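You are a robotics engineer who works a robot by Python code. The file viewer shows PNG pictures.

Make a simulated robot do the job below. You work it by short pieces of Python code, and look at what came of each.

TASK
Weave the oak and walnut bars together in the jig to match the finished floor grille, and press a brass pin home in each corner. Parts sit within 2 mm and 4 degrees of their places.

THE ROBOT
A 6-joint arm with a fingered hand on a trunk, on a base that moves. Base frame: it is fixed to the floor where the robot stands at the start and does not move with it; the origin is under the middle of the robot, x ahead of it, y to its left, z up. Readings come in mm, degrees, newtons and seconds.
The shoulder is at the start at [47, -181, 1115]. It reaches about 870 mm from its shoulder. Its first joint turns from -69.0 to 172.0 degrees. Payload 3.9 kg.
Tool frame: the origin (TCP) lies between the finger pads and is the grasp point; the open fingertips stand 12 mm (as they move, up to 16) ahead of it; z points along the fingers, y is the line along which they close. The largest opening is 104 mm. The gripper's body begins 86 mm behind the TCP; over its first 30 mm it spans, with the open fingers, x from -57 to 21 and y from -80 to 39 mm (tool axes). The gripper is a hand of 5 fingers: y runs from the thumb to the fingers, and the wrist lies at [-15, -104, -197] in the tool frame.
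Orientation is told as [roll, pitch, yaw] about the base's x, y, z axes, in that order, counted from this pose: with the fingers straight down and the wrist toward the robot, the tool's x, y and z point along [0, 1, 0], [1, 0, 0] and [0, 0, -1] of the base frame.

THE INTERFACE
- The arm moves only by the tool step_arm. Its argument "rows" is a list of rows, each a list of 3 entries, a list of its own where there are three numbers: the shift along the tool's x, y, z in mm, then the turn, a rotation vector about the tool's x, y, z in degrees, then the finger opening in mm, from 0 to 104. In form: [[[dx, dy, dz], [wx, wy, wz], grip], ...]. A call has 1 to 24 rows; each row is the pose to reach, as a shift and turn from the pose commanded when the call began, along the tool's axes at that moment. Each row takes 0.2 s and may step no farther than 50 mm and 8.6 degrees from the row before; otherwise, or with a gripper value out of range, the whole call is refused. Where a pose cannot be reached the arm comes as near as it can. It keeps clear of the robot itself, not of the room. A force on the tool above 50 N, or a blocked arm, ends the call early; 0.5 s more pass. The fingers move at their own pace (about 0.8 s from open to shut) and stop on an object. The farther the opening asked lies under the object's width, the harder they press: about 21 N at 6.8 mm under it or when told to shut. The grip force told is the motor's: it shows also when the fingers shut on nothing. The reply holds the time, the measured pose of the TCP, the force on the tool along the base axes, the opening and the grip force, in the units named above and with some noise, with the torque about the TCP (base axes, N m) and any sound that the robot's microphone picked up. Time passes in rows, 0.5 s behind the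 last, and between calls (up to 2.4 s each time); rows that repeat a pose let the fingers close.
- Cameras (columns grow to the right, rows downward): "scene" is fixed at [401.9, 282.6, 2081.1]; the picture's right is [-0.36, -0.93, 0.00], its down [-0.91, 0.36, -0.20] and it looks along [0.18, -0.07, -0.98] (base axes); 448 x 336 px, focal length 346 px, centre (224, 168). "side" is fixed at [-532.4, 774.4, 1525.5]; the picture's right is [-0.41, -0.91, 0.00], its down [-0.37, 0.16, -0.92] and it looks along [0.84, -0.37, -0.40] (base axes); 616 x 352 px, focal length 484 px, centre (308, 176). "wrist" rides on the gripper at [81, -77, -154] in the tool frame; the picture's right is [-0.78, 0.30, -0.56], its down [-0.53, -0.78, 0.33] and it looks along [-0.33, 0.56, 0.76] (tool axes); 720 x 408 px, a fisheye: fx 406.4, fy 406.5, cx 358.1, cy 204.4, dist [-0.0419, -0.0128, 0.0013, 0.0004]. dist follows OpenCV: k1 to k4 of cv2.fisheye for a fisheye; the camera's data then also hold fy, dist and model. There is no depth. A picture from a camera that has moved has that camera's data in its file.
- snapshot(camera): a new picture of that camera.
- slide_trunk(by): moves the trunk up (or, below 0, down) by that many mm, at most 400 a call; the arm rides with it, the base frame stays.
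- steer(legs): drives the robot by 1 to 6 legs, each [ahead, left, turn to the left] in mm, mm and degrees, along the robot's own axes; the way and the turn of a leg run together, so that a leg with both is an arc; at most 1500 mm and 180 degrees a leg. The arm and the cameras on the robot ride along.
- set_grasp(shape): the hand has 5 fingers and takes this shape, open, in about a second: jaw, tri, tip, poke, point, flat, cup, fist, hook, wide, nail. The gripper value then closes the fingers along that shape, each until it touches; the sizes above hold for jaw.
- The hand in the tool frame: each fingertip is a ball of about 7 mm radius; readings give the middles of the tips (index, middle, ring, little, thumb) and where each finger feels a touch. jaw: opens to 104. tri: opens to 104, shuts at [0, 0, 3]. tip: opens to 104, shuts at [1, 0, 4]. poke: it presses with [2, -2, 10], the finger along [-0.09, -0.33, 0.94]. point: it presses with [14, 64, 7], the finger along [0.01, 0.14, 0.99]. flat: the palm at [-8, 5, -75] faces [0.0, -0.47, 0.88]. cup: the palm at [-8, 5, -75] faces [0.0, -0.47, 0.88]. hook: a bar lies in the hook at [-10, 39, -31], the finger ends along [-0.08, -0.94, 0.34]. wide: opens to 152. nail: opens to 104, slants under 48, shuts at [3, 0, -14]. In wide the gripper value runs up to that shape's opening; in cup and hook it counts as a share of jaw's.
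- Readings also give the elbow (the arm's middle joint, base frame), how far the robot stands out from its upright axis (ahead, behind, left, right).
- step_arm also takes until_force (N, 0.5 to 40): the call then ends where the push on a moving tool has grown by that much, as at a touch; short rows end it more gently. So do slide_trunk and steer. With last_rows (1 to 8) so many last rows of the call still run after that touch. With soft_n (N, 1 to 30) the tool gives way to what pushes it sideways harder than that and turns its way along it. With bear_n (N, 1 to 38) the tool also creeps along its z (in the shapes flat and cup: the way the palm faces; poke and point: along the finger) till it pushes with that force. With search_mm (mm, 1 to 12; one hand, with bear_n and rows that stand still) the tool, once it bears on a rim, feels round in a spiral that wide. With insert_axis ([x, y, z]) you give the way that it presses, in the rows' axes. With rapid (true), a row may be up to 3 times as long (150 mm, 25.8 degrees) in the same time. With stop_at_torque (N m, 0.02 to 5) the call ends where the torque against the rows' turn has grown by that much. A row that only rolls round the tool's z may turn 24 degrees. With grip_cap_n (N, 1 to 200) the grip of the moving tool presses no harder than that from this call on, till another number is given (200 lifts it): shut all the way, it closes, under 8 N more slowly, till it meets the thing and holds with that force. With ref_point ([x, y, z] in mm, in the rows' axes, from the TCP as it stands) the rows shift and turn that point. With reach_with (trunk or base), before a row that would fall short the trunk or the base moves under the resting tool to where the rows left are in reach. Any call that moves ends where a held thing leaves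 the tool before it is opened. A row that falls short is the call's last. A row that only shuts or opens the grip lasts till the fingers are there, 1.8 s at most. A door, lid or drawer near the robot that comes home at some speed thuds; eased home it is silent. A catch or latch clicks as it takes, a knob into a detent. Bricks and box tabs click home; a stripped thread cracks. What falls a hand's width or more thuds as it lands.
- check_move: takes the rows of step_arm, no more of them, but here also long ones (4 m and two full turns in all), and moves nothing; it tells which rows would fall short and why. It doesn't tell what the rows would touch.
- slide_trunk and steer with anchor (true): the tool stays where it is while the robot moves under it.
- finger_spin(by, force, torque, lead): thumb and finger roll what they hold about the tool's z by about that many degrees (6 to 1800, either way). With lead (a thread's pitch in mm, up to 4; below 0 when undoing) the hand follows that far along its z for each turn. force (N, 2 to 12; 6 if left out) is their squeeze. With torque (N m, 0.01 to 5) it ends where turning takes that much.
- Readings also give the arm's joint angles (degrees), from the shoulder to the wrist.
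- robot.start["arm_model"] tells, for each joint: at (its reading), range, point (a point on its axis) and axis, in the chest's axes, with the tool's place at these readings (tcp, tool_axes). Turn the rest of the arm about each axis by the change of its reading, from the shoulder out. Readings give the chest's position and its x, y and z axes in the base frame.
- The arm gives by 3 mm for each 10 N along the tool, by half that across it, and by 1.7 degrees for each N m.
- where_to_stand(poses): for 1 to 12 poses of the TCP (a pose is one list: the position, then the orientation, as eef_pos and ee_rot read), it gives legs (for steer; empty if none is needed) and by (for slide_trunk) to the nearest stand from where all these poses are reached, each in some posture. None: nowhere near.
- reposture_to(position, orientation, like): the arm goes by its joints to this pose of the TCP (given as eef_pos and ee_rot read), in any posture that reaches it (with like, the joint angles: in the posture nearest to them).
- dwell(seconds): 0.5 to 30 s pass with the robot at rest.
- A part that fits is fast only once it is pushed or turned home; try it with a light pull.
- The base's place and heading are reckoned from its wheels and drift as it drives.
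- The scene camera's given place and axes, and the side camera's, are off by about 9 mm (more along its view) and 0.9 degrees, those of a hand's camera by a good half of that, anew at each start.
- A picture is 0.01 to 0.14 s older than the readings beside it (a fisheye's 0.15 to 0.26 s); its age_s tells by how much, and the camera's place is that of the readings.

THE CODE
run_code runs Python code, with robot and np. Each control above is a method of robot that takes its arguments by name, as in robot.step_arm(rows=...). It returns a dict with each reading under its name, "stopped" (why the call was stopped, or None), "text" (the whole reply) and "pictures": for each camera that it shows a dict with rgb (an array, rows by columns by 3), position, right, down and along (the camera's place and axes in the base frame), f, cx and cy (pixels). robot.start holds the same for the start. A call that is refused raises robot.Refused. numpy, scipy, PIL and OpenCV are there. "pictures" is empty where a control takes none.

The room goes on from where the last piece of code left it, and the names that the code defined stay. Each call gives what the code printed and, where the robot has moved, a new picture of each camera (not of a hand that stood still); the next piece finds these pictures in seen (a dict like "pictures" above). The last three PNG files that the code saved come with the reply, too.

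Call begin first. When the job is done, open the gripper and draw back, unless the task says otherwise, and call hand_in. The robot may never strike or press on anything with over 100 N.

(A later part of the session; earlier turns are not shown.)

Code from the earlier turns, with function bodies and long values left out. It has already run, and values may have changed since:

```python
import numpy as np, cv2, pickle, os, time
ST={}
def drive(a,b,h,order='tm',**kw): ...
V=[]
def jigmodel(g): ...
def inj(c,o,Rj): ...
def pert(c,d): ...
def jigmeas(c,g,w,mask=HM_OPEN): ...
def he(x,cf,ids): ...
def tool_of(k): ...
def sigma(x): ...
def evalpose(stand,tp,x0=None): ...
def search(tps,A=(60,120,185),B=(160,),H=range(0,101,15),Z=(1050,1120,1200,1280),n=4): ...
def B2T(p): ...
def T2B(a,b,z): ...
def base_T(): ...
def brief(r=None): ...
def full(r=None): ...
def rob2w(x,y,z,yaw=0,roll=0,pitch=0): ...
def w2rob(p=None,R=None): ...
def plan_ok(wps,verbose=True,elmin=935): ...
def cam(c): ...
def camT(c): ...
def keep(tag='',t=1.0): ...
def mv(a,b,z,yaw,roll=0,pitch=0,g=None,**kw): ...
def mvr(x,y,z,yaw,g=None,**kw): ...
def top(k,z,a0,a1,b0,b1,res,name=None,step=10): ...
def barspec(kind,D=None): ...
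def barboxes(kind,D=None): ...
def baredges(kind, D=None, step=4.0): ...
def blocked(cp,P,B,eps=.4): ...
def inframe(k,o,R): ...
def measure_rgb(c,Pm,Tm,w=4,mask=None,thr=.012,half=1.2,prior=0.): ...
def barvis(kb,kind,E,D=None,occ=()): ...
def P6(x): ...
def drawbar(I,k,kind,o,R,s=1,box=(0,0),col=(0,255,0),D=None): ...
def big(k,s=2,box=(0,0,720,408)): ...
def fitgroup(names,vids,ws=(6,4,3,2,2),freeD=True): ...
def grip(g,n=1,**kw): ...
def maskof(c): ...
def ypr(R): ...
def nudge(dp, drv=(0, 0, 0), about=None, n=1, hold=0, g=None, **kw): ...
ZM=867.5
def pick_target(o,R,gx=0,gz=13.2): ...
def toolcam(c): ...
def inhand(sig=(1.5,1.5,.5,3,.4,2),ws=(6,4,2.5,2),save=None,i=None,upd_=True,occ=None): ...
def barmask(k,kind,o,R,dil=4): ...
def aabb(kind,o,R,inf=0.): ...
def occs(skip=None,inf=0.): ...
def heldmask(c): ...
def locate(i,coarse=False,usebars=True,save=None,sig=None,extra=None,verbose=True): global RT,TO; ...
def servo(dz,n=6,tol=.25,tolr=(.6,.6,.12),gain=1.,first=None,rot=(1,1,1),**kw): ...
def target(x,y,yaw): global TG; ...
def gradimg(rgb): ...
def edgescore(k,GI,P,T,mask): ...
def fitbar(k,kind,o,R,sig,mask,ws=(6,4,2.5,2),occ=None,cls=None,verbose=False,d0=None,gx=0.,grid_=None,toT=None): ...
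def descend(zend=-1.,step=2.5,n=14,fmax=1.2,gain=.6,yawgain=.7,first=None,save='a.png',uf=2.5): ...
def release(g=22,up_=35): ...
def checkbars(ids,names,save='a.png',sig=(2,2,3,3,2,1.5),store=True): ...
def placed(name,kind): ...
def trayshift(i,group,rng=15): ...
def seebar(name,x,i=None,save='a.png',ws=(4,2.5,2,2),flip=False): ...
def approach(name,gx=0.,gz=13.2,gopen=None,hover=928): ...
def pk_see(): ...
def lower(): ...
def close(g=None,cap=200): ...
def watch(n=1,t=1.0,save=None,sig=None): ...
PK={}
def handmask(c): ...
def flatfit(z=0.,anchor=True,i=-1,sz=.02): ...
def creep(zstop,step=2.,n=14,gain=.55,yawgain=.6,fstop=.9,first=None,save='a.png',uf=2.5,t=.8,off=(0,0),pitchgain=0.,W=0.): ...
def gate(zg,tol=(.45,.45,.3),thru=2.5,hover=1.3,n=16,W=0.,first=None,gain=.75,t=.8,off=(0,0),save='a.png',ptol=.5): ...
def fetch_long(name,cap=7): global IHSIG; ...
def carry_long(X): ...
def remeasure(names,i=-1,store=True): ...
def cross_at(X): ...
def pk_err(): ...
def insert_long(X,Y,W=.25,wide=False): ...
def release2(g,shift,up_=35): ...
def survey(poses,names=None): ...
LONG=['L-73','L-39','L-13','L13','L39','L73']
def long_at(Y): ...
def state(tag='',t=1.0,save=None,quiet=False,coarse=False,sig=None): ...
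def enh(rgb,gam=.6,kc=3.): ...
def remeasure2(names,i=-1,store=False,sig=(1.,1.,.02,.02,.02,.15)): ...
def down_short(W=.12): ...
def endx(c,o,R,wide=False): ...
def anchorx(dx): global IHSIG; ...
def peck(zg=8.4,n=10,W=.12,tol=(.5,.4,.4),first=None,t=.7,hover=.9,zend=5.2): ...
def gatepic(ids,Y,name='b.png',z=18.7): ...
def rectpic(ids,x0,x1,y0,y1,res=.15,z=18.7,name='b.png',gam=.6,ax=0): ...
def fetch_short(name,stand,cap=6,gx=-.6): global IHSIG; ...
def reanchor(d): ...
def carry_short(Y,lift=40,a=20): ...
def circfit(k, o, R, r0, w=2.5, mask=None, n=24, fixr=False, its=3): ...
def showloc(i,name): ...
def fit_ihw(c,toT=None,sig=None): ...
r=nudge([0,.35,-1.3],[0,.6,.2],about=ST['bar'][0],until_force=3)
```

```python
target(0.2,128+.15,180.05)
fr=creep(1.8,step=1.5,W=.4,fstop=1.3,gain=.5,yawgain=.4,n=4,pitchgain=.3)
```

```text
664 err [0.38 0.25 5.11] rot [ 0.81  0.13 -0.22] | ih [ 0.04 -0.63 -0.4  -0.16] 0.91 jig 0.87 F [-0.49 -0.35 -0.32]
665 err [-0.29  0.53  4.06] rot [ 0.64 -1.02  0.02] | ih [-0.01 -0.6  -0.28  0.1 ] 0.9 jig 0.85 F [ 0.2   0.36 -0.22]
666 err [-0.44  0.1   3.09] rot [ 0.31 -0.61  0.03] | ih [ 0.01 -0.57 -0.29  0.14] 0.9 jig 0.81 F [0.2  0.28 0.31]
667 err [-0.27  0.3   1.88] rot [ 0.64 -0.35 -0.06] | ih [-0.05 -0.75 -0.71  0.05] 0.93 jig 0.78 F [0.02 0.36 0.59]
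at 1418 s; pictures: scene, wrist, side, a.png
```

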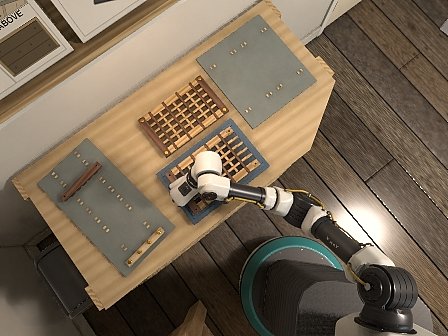

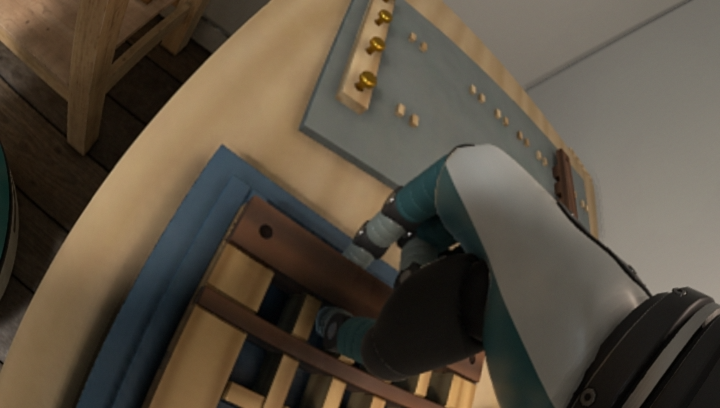

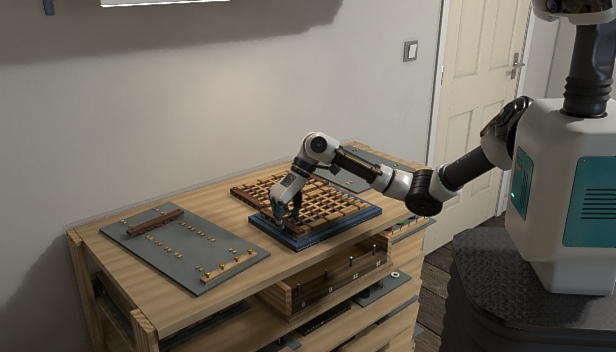

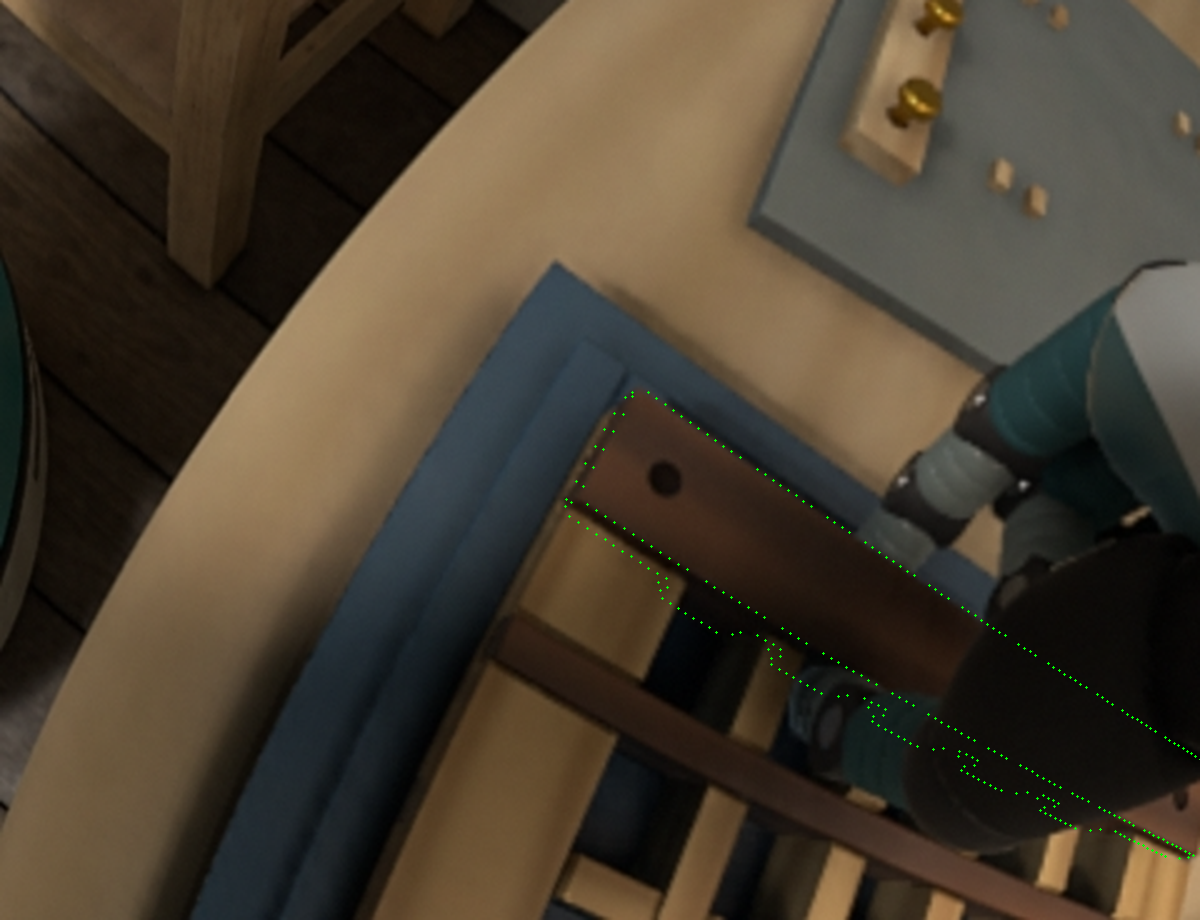

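```python
release2(27,[0.,.8,1.5]); target(0,128,180); placed('W128','Ww')
SV1=[(650,190,945,90),(700,200,945,60),(710,150,945,55),(660,260,945,85)]
ids=survey(SV1,LONG+['W90','W128']); rectpic(ids,-92,92,105,146,res=.125)
```

```text
t 1418.4 T [630.74 196.47 897.1 ] rpy [-2.6  -0.7  90.13] F [-0.28 -0.43 -0.4 ] M [0.01 0.02 0.  ] w 24.0 ff 0.0 stop None {'mean force': [-0.15, -0.02, -0.1]}
t 1419.4 T [631.41 197.6  906.3 ] rpy [-2.6  -0.7  90.13] F [-0.58 -0.09 -0.7 ] M [-0.01 -0.02  0.  ] w 25.2 ff 0.1 stop None 
L-73 free [-0.22 -0.64 -0.22] rot [ 0.24 -0.91 -0.08] n94 0.96 | flat [-0.47 -0.67] -0.06 0.96
L-39 free [ 0.43 -0.44 -0.84] rot [ 0.47 -0.27  0.13] n91 0.97 | flat [ 0.21 -0.6 ] 0.05 0.96
L-13 free [ 0.07 -0.59 -0.  ] rot [ 0.08 -0.08 -0.12] n132 0.97 | flat [ 0.05 -0.58] -0.14 0.97
L13 free [ 0.12 -0.53 -0.05] rot [ 0.47 -0.24  0.08] n120 0.92 | flat [ 0.04 -0.65] -0.09 0.9
L39 free [ 0.13 -0.62  0.41] rot [ 0.06 -0.1   0.11] n112 0.91 | flat [ 0.24 -0.6 ] 0.05 0.92
L73 free [ 0.18 -0.27  0.46] rot [0.48 0.24 0.29] n64 0.89 | flat [0.54 0.36] 0.02 0.88
W90 free [ 0.32 -0.65  0.8 ] rot [-1.04  0.41  0.48] n174 0.50 | flat [ 0.39 -0.14] 0.04 0.74
W128 free [0.36 0.43 0.98] rot [-0.23  0.37  0.08] n332 0.92 | flat [0.44 0.79] -0.01 0.8
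at 1429 s; pictures: scene, wrist, side, a.png, b.png
```

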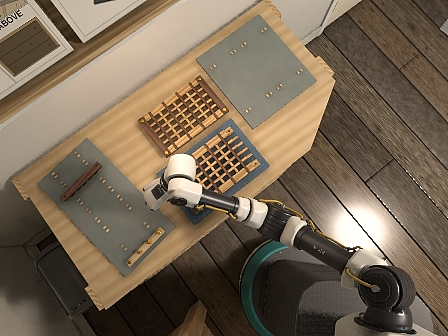

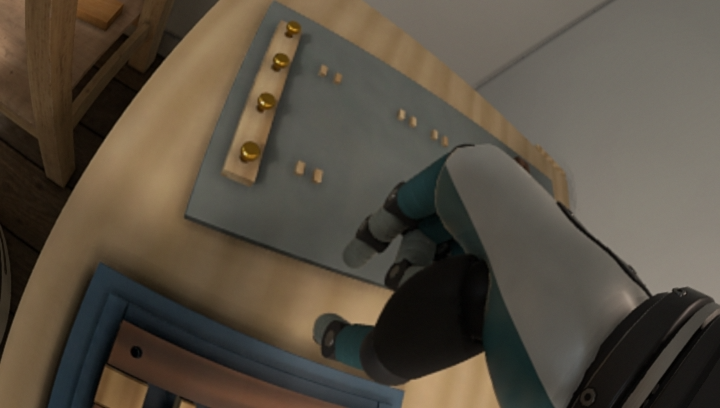

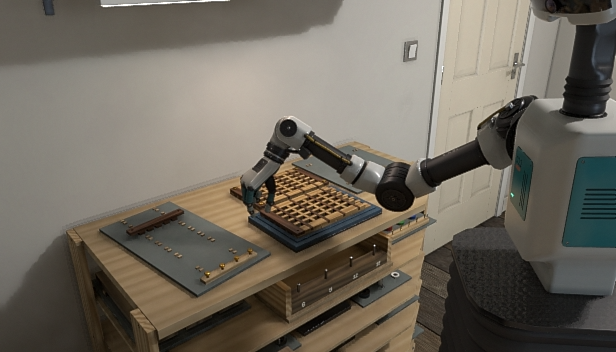

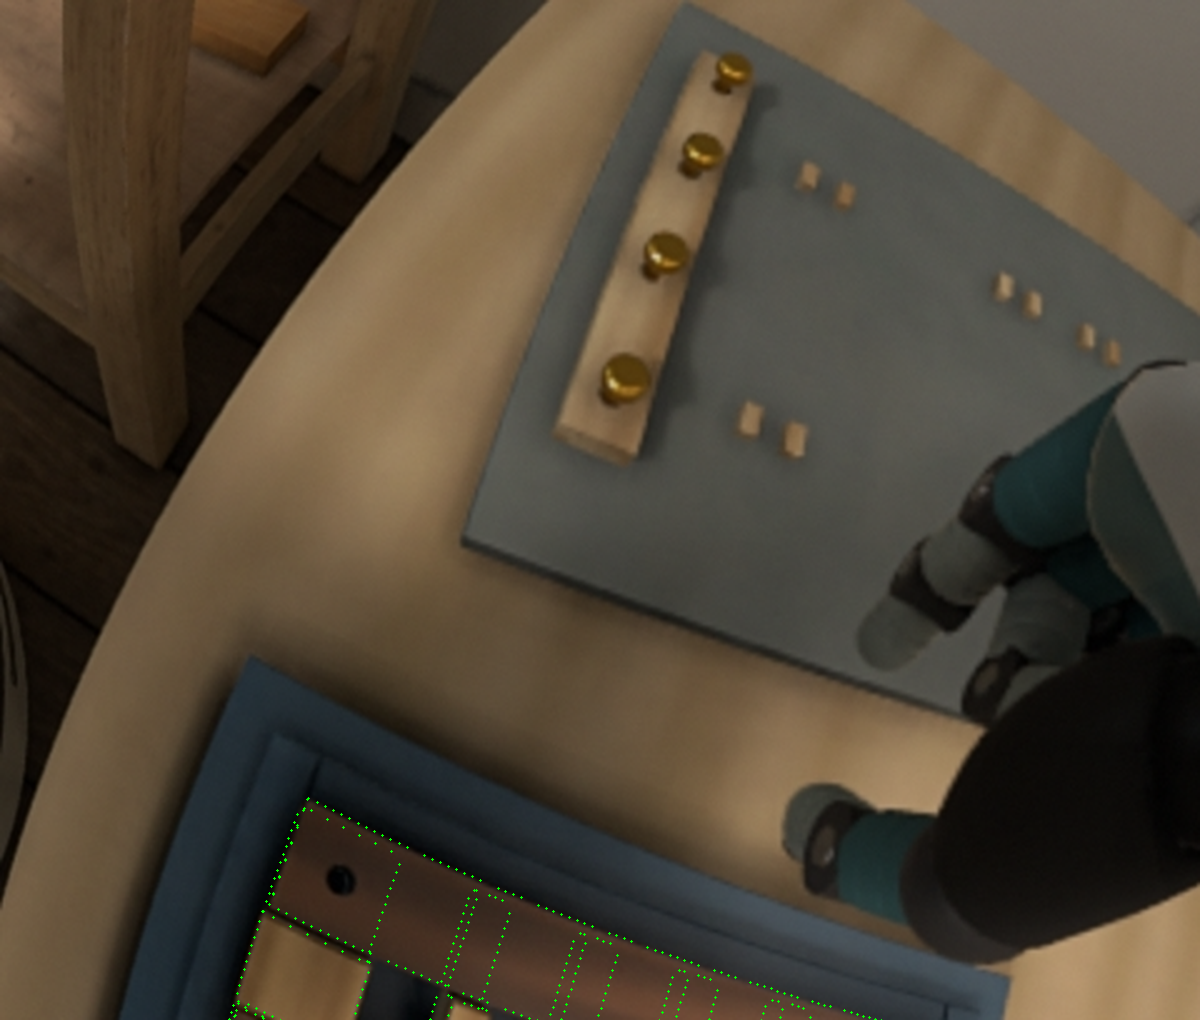

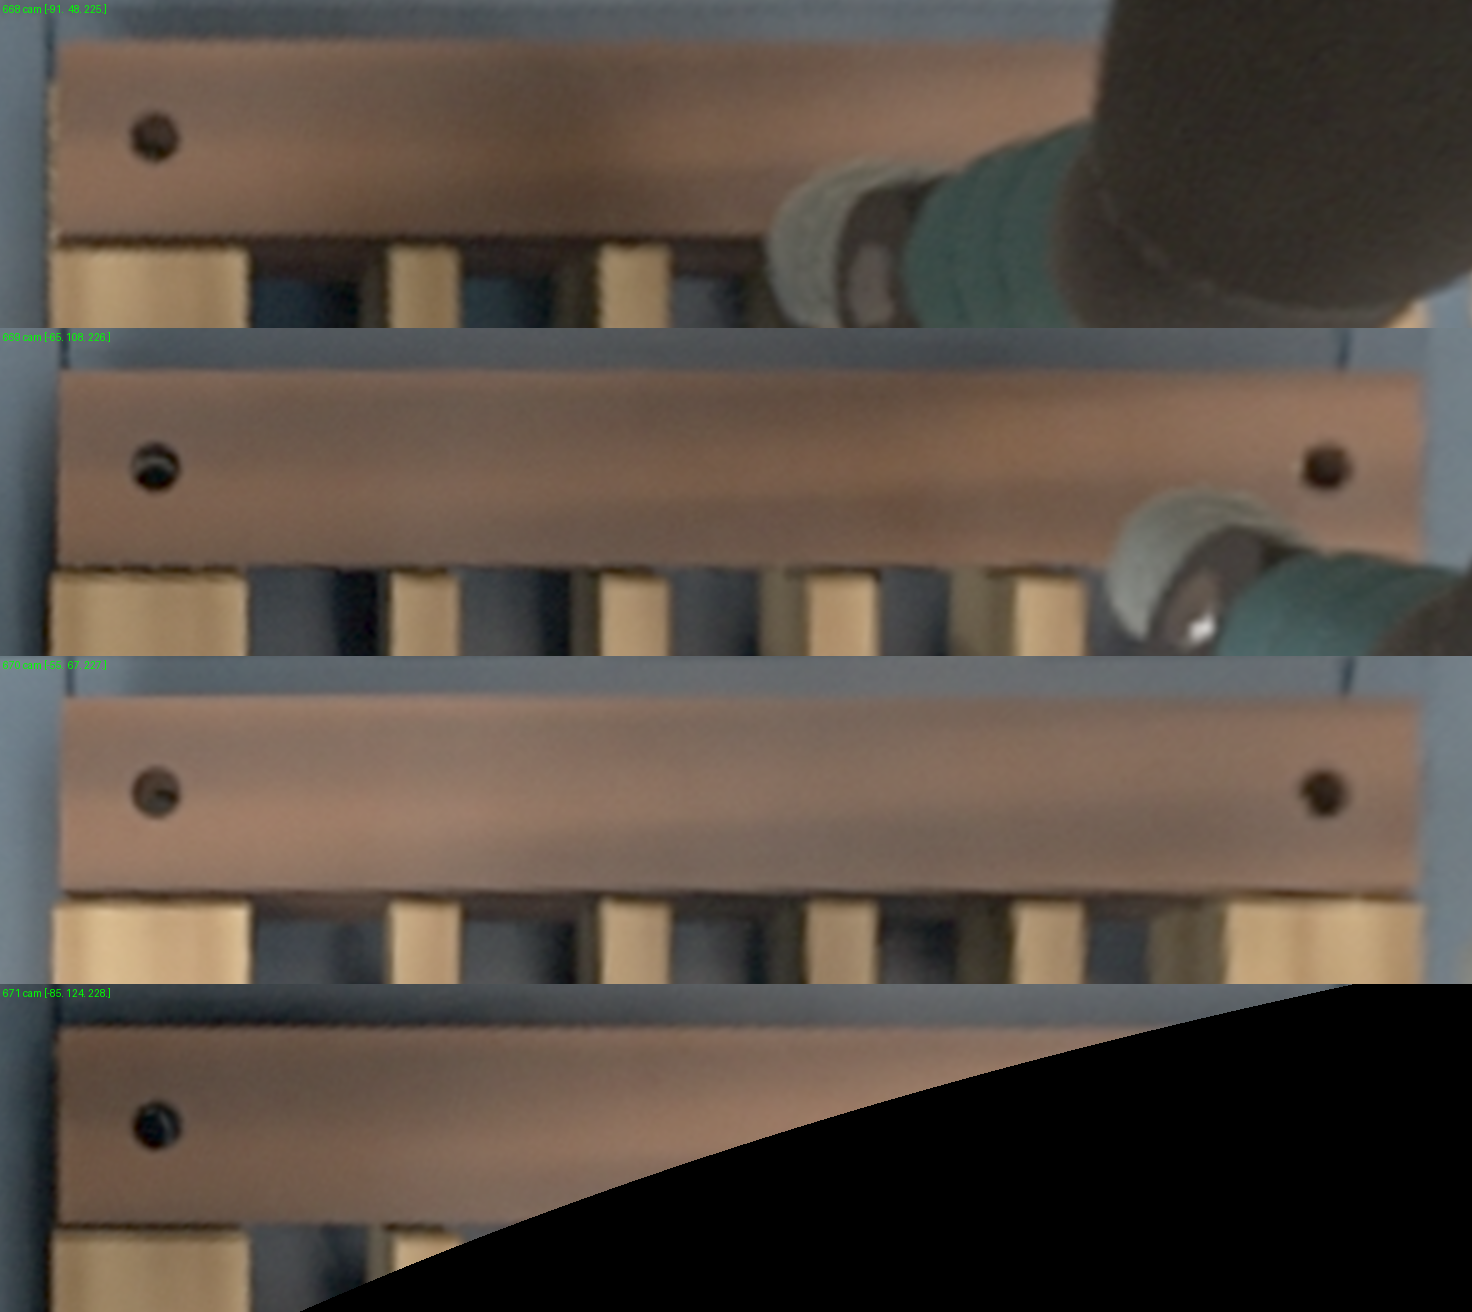

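```python
mvr(560,-400,960,-20)
drive(160,130,63,'tm'); full()
mv(900,450,930,8.2,g=36); i=keep('S3'); c=V[i]; k=camT(c); GI=gradimg(c['rgb']); m=maskof(c)
E=baredges('Ww',step=3.); res=[]
for da in np.arange(-45,46,1.5):
    for db in np.arange(-12,12.1,1.):
        for yw in (95,96.5,98,99.5,101):
            o,R=P6([903.5,448,ZM,yw,0,0]); o=o+R@[da,db,0]; Ev=E[np.isin(E[:,12],(0,3))]
            res.append((edgescore(k,GI,Ev[:,:3]@R.T+o,Ev[:,3:6]@R.T,m),da,db,yw))
res.sort(reverse=True); print(np.array(res[:6]))
_,da,db,yw=res[0]; o,R=P6([903.5,448,ZM,yw,0,0]); o=o+R@[da,db,0]
o,R,tp,tR=seebar('S3',[o[0],o[1],ZM,yw],i=i); print(circfit(k,o+R@[73,0,18.7],R,3.1))
```

```text
t 1434.3 T [774.92 449.98 959.1 ] rpy [-0.1  0.1 43.3] F [0.3 0.2 0. ] M [0.04 0.02 0.01] w 25.4 ff 0.0 stop None 
  q [32.3, 24.1, 0.0, 95.5, 12.1, -90.4, 18.1] base [165.41 130.36  63.1 ] cz 1240.1 elbow [531.31 167.91 992.  ]
[[ 0.16  1.5   0.   98.  ]
 [ 0.16  1.5   1.   98.  ]
 [ 0.15 -7.5   0.   98.  ]
 [ 0.15  3.    0.   98.  ]
 [ 0.15  4.5   0.   98.  ]
 [ 0.15  3.    1.   98.  ]]
S3 view 672 bar [902.72 449.46 868.29] 98.29 n 117 0.94 tool [900.71 449.22 929.24] [0.14 0.18 8.28]
(array([ 0.05, -0.01]), np.float64(3.05612773474973), 24, 24)
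at 1437 s; pictures: scene, wrist, side, a.png
```

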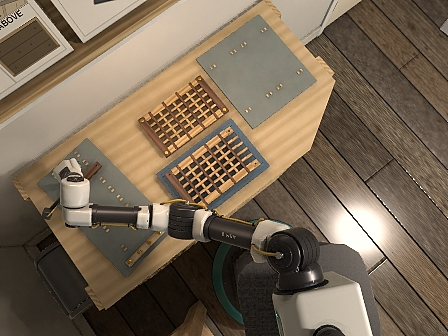

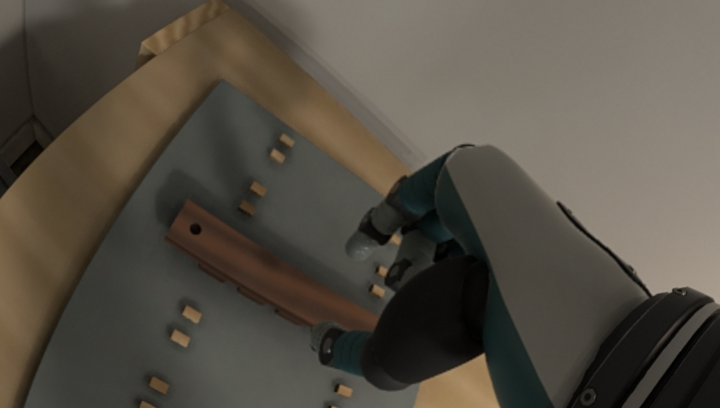

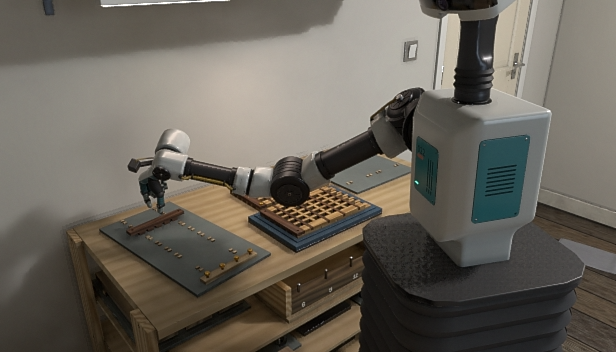

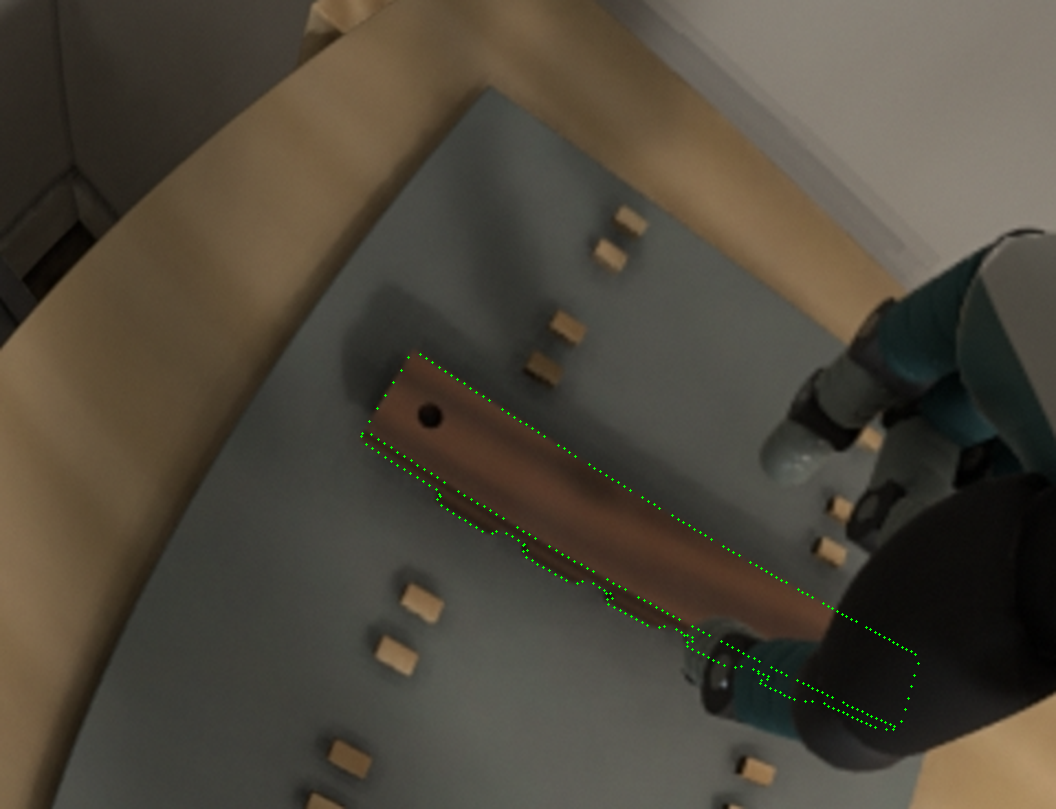

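```python
PK.update(name='S3',kind='Ww',gx=24.7,gz=13.2,o=o,R=R,tp=tp,tR=tR)
lower(); close(g=0,cap=9)
IHSIG=(1.,1.5,.3,1.5,5,5); PGRID=(0,-2,-4,2)
watch(1,.5)
r=nudge([0,0,12],n=3); r=nudge([0,0,30],n=2); watch(2,.7,save='a.png')
```

```text
S3 view 673 bar [903.77 450.28 868.69] 98.42 n 94 0.94 tool [898.63 474.95 904.66] [-0.36 -0.06  8.31]
S3 view 674 bar [903.16 449.99 868.93] 98.41 n 100 0.93 tool [897.43 474.11 887.52] [-0.02 -0.32  8.28]
   left [ 0.92 -0.47 -1.8 ] [-0.03  0.31  0.13]
S3 view 675 bar [902.97 448.95 868.98] 98.34 n 98 0.95 tool [898.03 472.29 885.8 ] [0.36 0.2  8.21]
   left [ 0.16  0.31 -0.02] [-0.33 -0.26  0.13]
t 1445.9 T [897.22 473.63 884.7 ] rpy [0.4 0.1 8.3] F [-0.49 -0.67 -0.3 ] M [ 0.05  0.03 -0.01] w 20.3 ff 9.4 stop None {'mean force': [0.09, 0.25, 0.15], 'touch': [[0.8, 12.6, 4.6], None, None, None, [0.4, -11.7, 3.2]]}
1446.4 ih [ 0.18 -0.09  0.14  0.45  0.1   0.99] 78 0.95 [1.2, 17.0, 3.4] [0.8, -16.6, 3.7] 19.9 9.3 F [ 0.2   0.04 -0.3 ]
1448.8 ih [ 0.05 -0.21 -0.05  0.14 -2.72  0.69] 99 0.92 [1.2, 17.0, 3.4] [0.8, -16.6, 3.7] 19.9 9.0 F [-0.23 -0.16 -0.45]
1449.5 ih [ 0.06 -0.22 -0.04  0.22 -2.73  0.71] 97 0.93 [1.2, 17.0, 3.4] [0.8, -16.6, 3.7] 19.9 8.6 F [ 0.19 -0.24 -0.69]
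at 1450 s; pictures: scene, wrist, side, a.png
```

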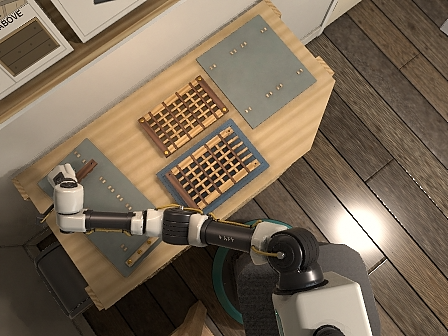

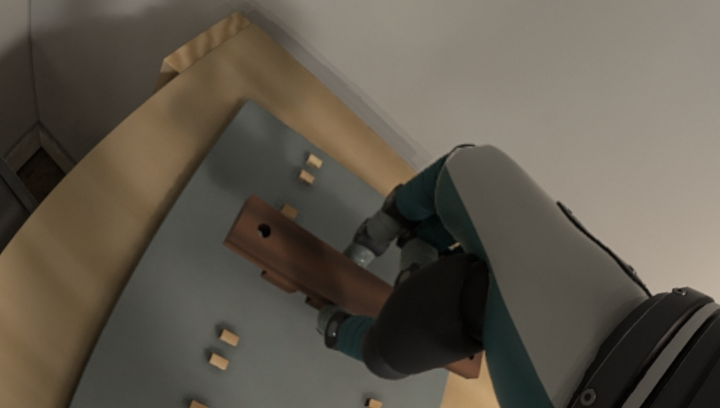

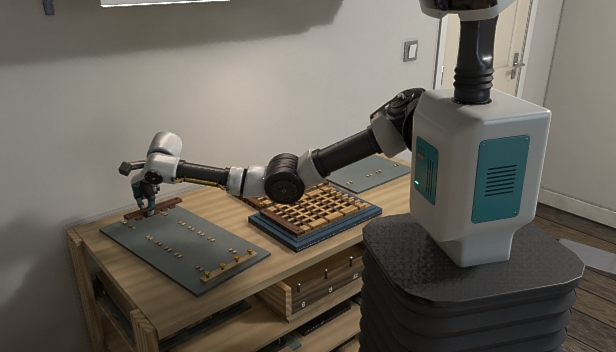

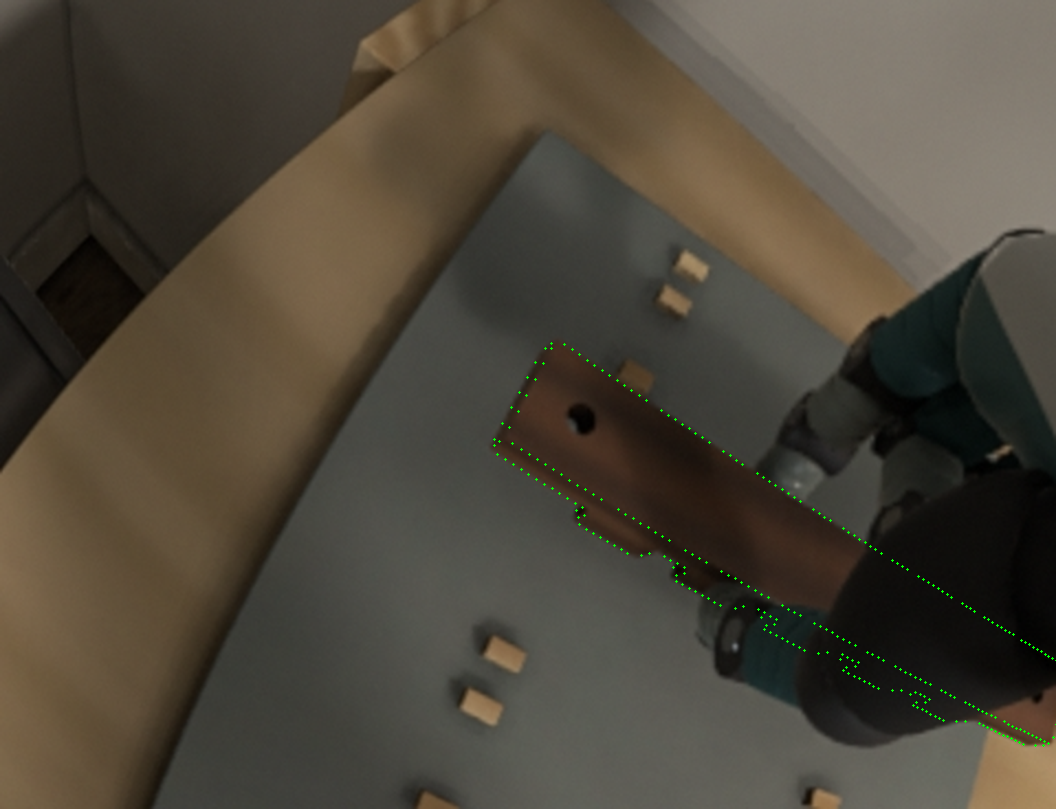

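```python
reanchor([0,-.2,0,.2,-3,0]); PGRID=(0,-2,2,4)
fr=carry_short(-128,a=-3)
dx,dy,a=long_at(-128); target(.3,-128-.1,180.05)
fr=servo(30,n=3,tol=1,tolr=(1.5,.5,.8),t=.8,save='a.png')
remeasure2(LONG)
```

```text
t 1459.1 T [638.03 -69.5  966.6 ] rpy [ 0.1  0.2 83.5] F [ 0.35  0.07 -1.2 ] M [ 0.04 -0.01  0.  ] w 19.9 ff 9.0 stop None {'touch': [[1.3, 12.8, 4.9], None, None, None, [-0.2, -11.5, 3.2]]}
  q [36.4, 34.4, 0.0, 91.3, 57.1, -94.9, -31.0] base [  -7.04 -180.31   43.8 ] cz 1241.0 elbow [ 391.61 -310.25 1027.4 ]
679 err [  5.23 -11.06  69.2 ] rot [-0.19  4.18 -6.23] | ih [-0.1  -0.1   0.31  0.33] 0.86 jig 0.93 F [ 0.13  0.2  -0.53]
long at -128 dx [-0.61  0.33 -0.27 -0.16  0.36  0.58] dy [-0.67 -0.6  -0.58 -0.65 -0.6   0.36] -> dx 0.05 (spread 0.63) dy -0.51 yaw 0.40 (spread 0.72)
680 err [  4.88 -10.84  69.16] rot [-0.13  4.16 -6.3 ] | ih [-0.12 -0.11  0.26  0.31] 0.86 jig 0.93 F [-0.2  -0.22 -0.13]
681 err [ 0.26 -1.96 29.14] rot [ 0.57  0.33 -3.28] | ih [ 0.04 -0.06 -0.2  -3.  ] 0.8 jig 0.92 F [ 0.15  0.07 -0.63]
682 err [-0.79  0.33 30.68] rot [0.34 0.03 1.69] | ih [-0.34 -0.02 -0.2  -1.03] 0.94 jig 0.93 F [ 0.04  0.08 -0.48]
683 err [ 0.69  0.72 30.5 ] rot [ 0.13 -0.73  1.44] | ih [-0.87 -0.11 -0.3   0.22] 0.82 jig 0.92 F [-0.13 -0.02 -0.01]
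   L-73 [-0.51 -0.66] -0.1 n 86 0.95 sd [0.07 0.1  0.05]
   L-39 [ 0.17 -0.74] 0.09 n 123 0.89 sd [0.06 0.16 0.05]
   L-13 [ 0.09 -0.66] -0.15 n 112 0.87 sd [0.06 0.18 0.05]
   L13 [-0.01 -0.58] -0.1 n 59 0.9 sd [0.16 0.3  0.12]
   L39 [ 0.2 -0.6] 0.05 n 34 0.91 sd [0.27 0.39 0.14]
   L73 [ 0.39 -0.14] 0.06 n 22 0.86 sd [0.24 0.26 0.1 ]
at 1467 s; pictures: scene, wrist, side, a.png
```

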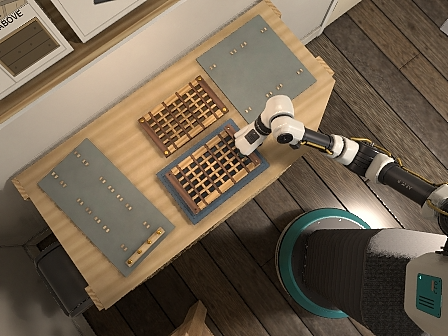

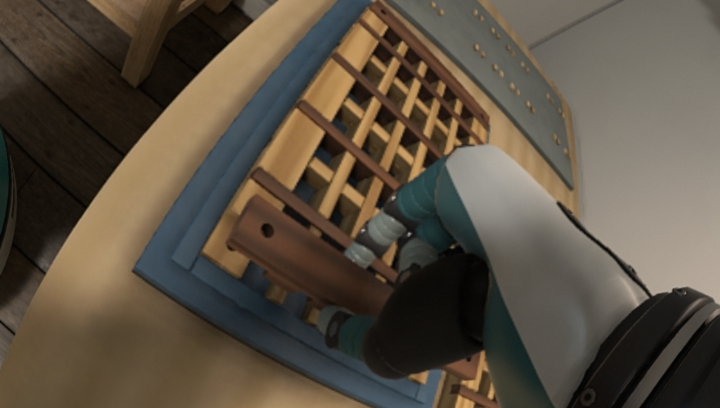

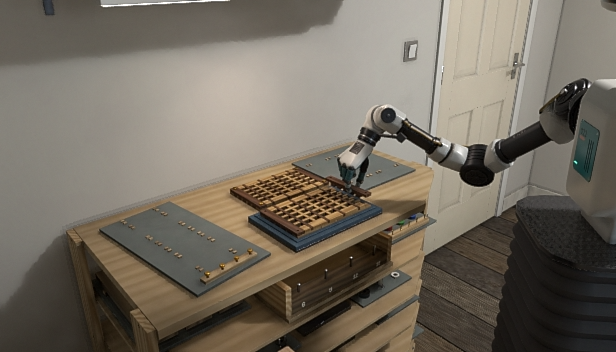

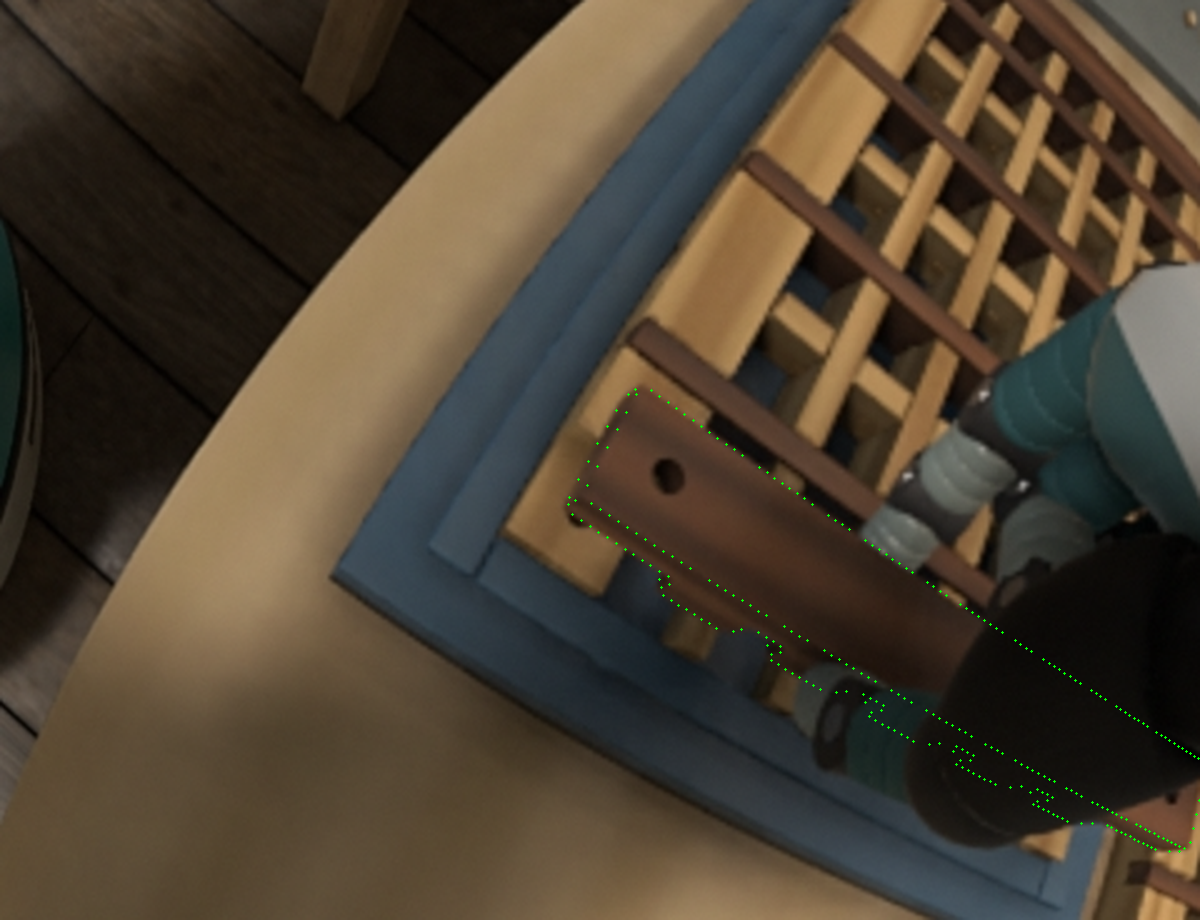

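```python
target(0.15,-128-.35,180.08)
fr=state(t=.6); fr=creep(21.5,step=4,W=.4,pitchgain=.6,first=fr)
fr=gate(18.7,tol=(.7,.7,.7),W=.4,first=fr,hover=2,thru=3,ptol=.6)
if fr is not None: fr=creep(11,first=fr,W=.4,pitchgain=.4)
if fr is not None: fr=gate(9.0,tol=(.4,.45,.35),W=.4,hover=1.3,thru=2.5,ptol=.6,n=6,gain=.6,first=fr)
```

```text
684 err [ 0.88  0.89 30.57] rot [ 0.08 -0.69  1.42] | ih [-0.87 -0.1  -0.25  0.23] 0.89 jig 0.91 F [-0.17  0.1  -0.8 ]
685 err [ 0.75  0.52 26.81] rot [-0.02 -0.25  0.71] | ih [-0.76 -0.    0.07  0.3 ] 0.89 jig 0.91 F [-0.05  0.07 -0.19]
686 err [ 0.16  0.72 22.23] rot [ 0.09 -0.23  0.19] | ih [-0.82 -0.01 -0.03  0.24] 0.85 jig 0.9 F [-0.05 -0.08 -0.28]
687 err [ 0.12  0.39 20.97] rot [ 0.14 -0.19  0.21] | ih [-0.78 -0.05 -0.09  0.27] 0.92 jig 0.9 F [ 0.06 -0.18 -0.51]
  go
688 err [ 0.18  0.27 16.43] rot [0.16 0.13 0.34] | ih [-0.68 -0.01 -0.09  0.4 ] 0.89 jig 0.9 F [-0.02  0.08 -0.72]
  through
689 err [ 0.52  0.57 13.96] rot [ 0.19 -0.36 -0.71] | ih [-0.87 -0.11 -0.09 -0.13] 0.83 jig 0.9 F [ 0.1  -0.09 -0.24]
690 err [ 0.43 -1.11 12.67] rot [ 0.23  0.6  -1.05] | ih [-0.54  0.02 -0.35 -0.99] 0.85 jig 0.9 F [-0.41  0.44  2.39]
  touch, lift
691 err [ 0.39 -1.13 12.7 ] rot [ 0.18  0.77 -0.99] | ih [-0.5   0.07 -0.3  -0.93] 0.83 jig 0.91 F [-0.05  0.67  2.76]
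  touch, lift
692 err [ 0.27 -0.03 12.62] rot [-0.08  0.6   0.67] | ih [-1.03  0.16 -0.11  0.73] 0.78 jig 0.91 F [ 0.05  0.14 -0.46]
693 err [ 0.66  0.09 10.71] rot [-0.06  0.95  0.25] | ih [-0.87  0.18 -0.13  0.8 ] 0.82 jig 0.91 F [-0.14  0.25 -0.53]
694 err [ 0.14  0.11 11.13] rot [0.22 0.16 0.13] | ih [-0.93  0.17 -0.3   0.7 ] 0.81 jig 0.9 F [ 0.01 -0.08 -0.15]
  go
695 err [ 0.12 -0.62  7.86] rot [ 0.47 -0.84  0.04] | ih [-0.91  0.19 -0.61  0.6 ] 0.89 jig 0.93 F [ 0.15 -0.19 -0.08]
  go
696 err [ 0.05 -0.01  5.81] rot [ 0.29 -0.29  0.08] | ih [-0.9   0.14 -0.49  0.57] 0.89 jig 0.89 F [ 0.09 -0.09 -0.47]
  not through
at 1485 s; pictures: scene, wrist, side, a.png
```

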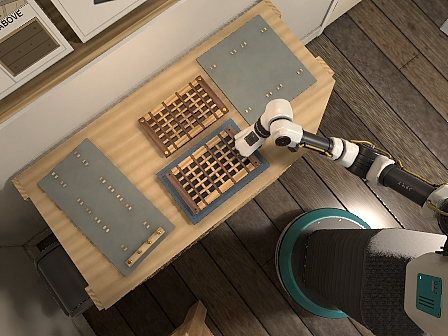

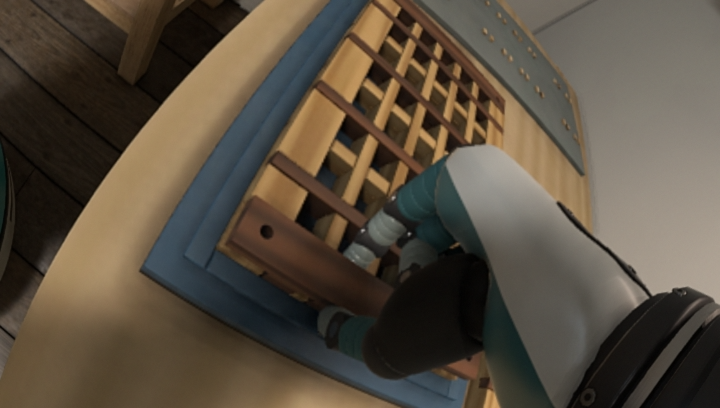

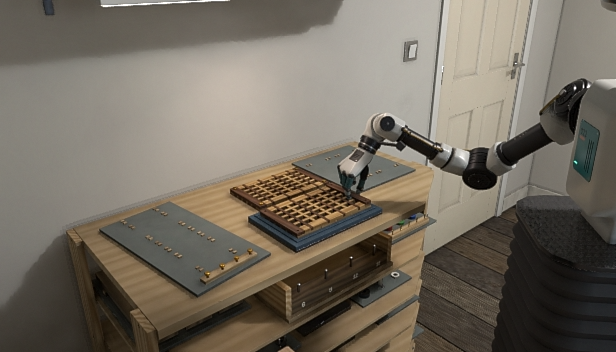

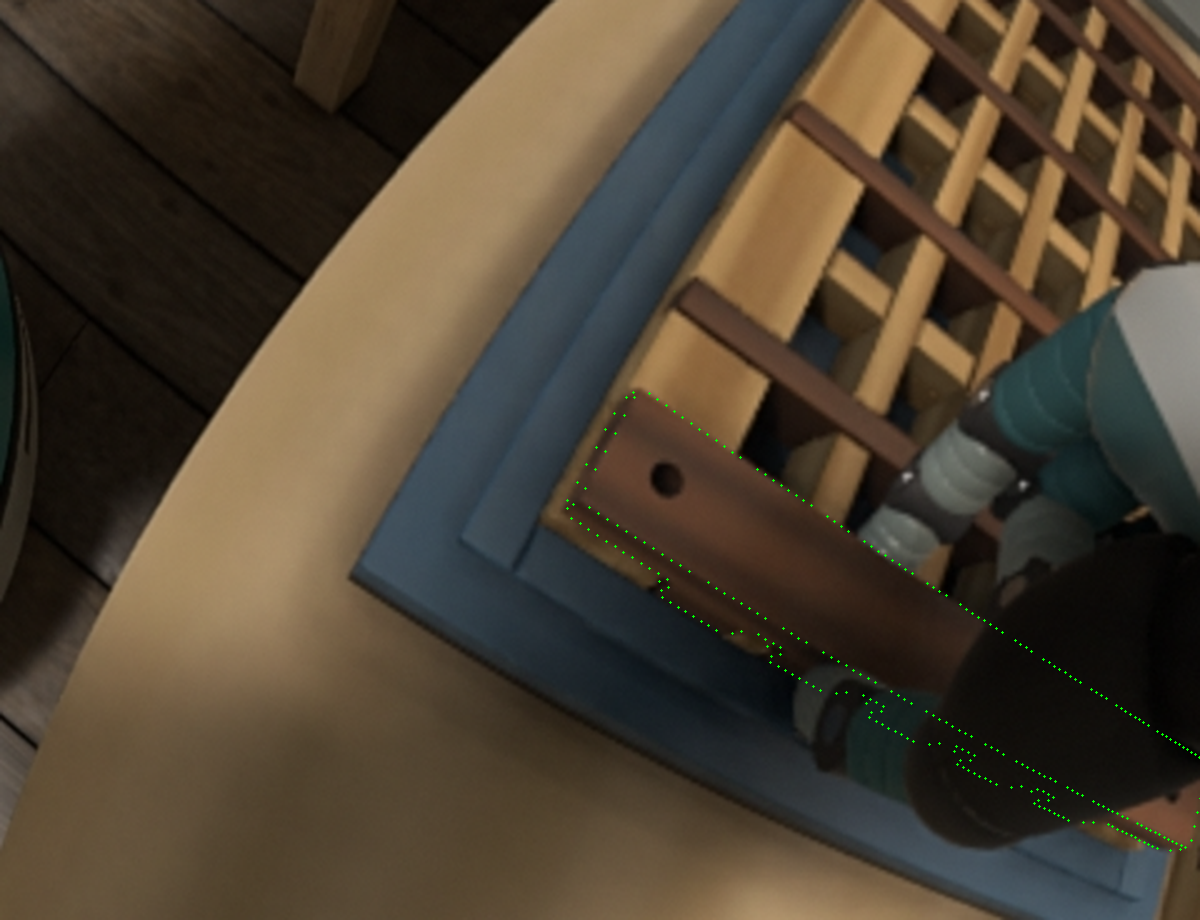

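```python
target(0.15,-128-.2,180.08)
fr=creep(1.8,step=1.5,W=.4,fstop=1.3,gain=.5,yawgain=.4,n=5,pitchgain=.3)
```

```text
697 err [-0.32 -0.4   6.08] rot [-0.2  -0.65 -0.31] | ih [-0.46  0.21  0.01  0.17] 0.92 jig 0.93 F [ 0.16 -0.11 -0.19]
698 err [-0.42 -0.83  5.25] rot [-0.55 -0.57 -0.3 ] | ih [-0.4   0.26  0.33  0.19] 0.88 jig 0.92 F [-0.03 -0.19 -0.28]
699 err [-0.31 -0.58  4.29] rot [-0.67 -0.37 -0.32] | ih [-0.44  0.03  0.48  0.17] 0.9 jig 0.92 F [0.25 0.58 0.86]
700 err [0.04 0.01 2.25] rot [-0.03  0.18 -0.19] | ih [-0.41  0.12  0.12  0.3 ] 0.88 jig 0.89 F [ 0.36  0.39 -0.46]
at 1490 s; pictures: scene, wrist, side, a.png
```

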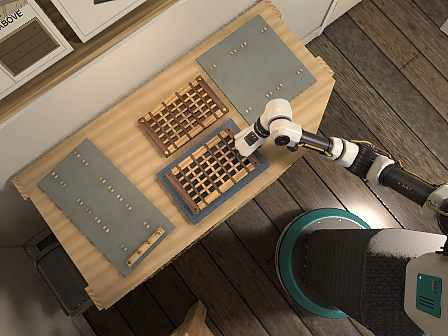

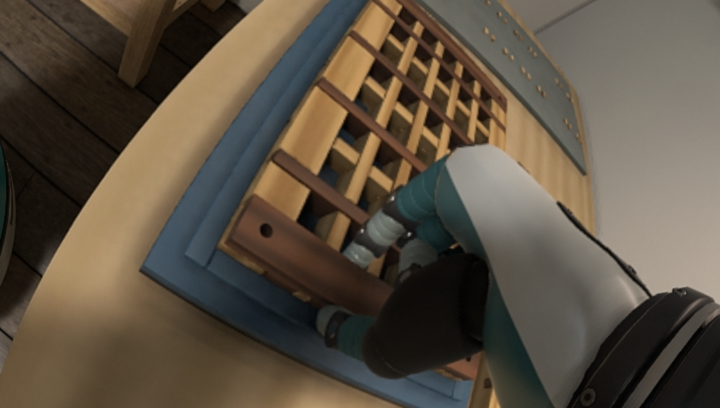

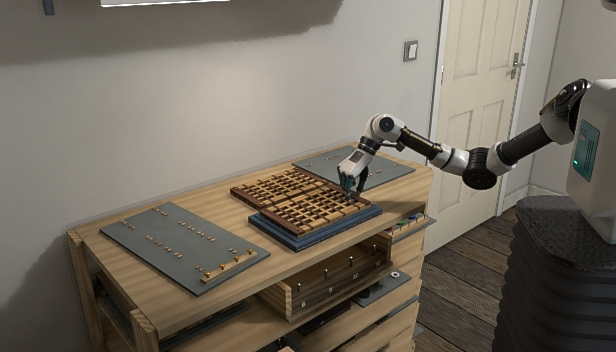

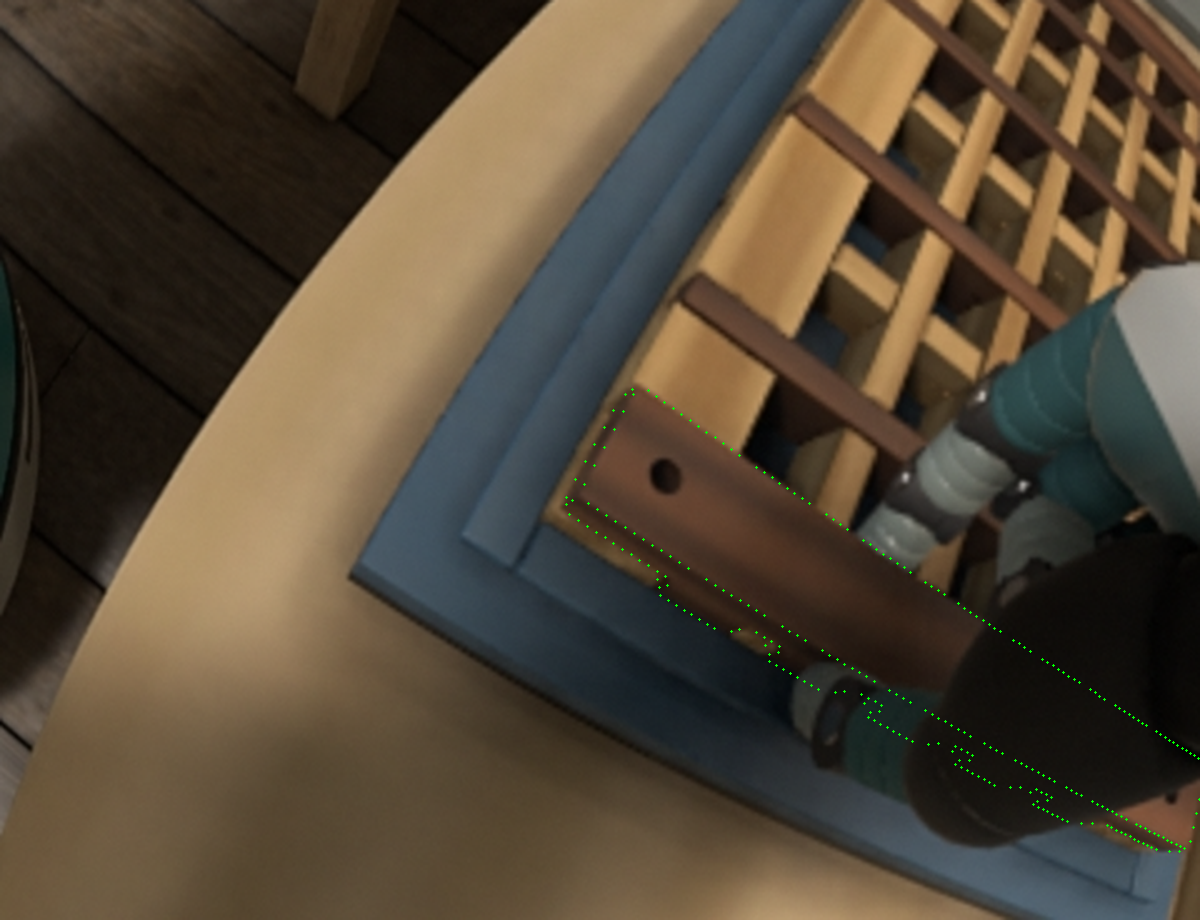

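```python
release2(27,[0.,-.6,1.0]); target(0,-128,180); placed('W-128','Ww')
SV1=[(650,-60,945,90),(690,-50,945,60),(700,-110,945,55),(665,15,945,88),(720,-20,945,75)]
ids=survey(SV1,LONG+['W-90','W-128']); rectpic(ids,-92,92,-146,-105,res=.125)
```

```text
t 1491.0 T [630.96 -61.   897.7 ] rpy [-3.3 -0.1 89.4] F [-0.32  0.02  0.6 ] M [ 0.01 -0.   -0.01] w 26.0 ff 0.0 stop None {'mean force': [-0.42, -0.35, -0.37]}
t 1491.9 T [632.35 -61.57 908.2 ] rpy [-3.3 -0.2 89.4] F [0.67 0.05 0.9 ] M [-0.02  0.01 -0.03] w 27.3 ff 0.1 stop None 
L-73 free [-0.46 -0.9   0.22] rot [-0.04 -0.02 -0.01] n512 0.96 | flat [-0.47 -0.77] -0.01 0.97
L-39 free [ 0.39 -0.87  0.33] rot [-0.29 -0.46 -0.1 ] n384 0.86 | flat [ 0.31 -0.77] -0.04 0.93
L-13 free [ 0.27 -0.59  0.2 ] rot [0.02 0.29 0.12] n610 0.89 | flat [ 0.4  -0.48] 0.11 0.88
L13 free [ 0.01 -0.75  0.11] rot [-0.1   0.63  0.01] n672 0.88 | flat [ 0.25 -0.68] 0.02 0.87
L39 free [ 0.37 -0.74  0.2 ] rot [-0.13 -0.39 -0.07] n566 0.86 | flat [ 0.34 -0.61] -0.01 0.87
L73 free [ 0.49 -0.56  0.42] rot [-0.14 -0.26 -0.05] n463 0.90 | flat [ 0.67 -0.28] 0.03 0.9
W-90 free [ 0.33 -0.6   1.4 ] rot [-0.09  0.67  0.55] n510 0.60 | flat [ 0.44 -0.09] 0.02 0.71
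W-128 free [0.4  0.07 0.43] rot [1.59 0.08 0.01] n475 0.83 | flat [ 0.38 -0.37] -0.01 0.86
at 1504 s; pictures: scene, wrist, side, a.png, b.png
```

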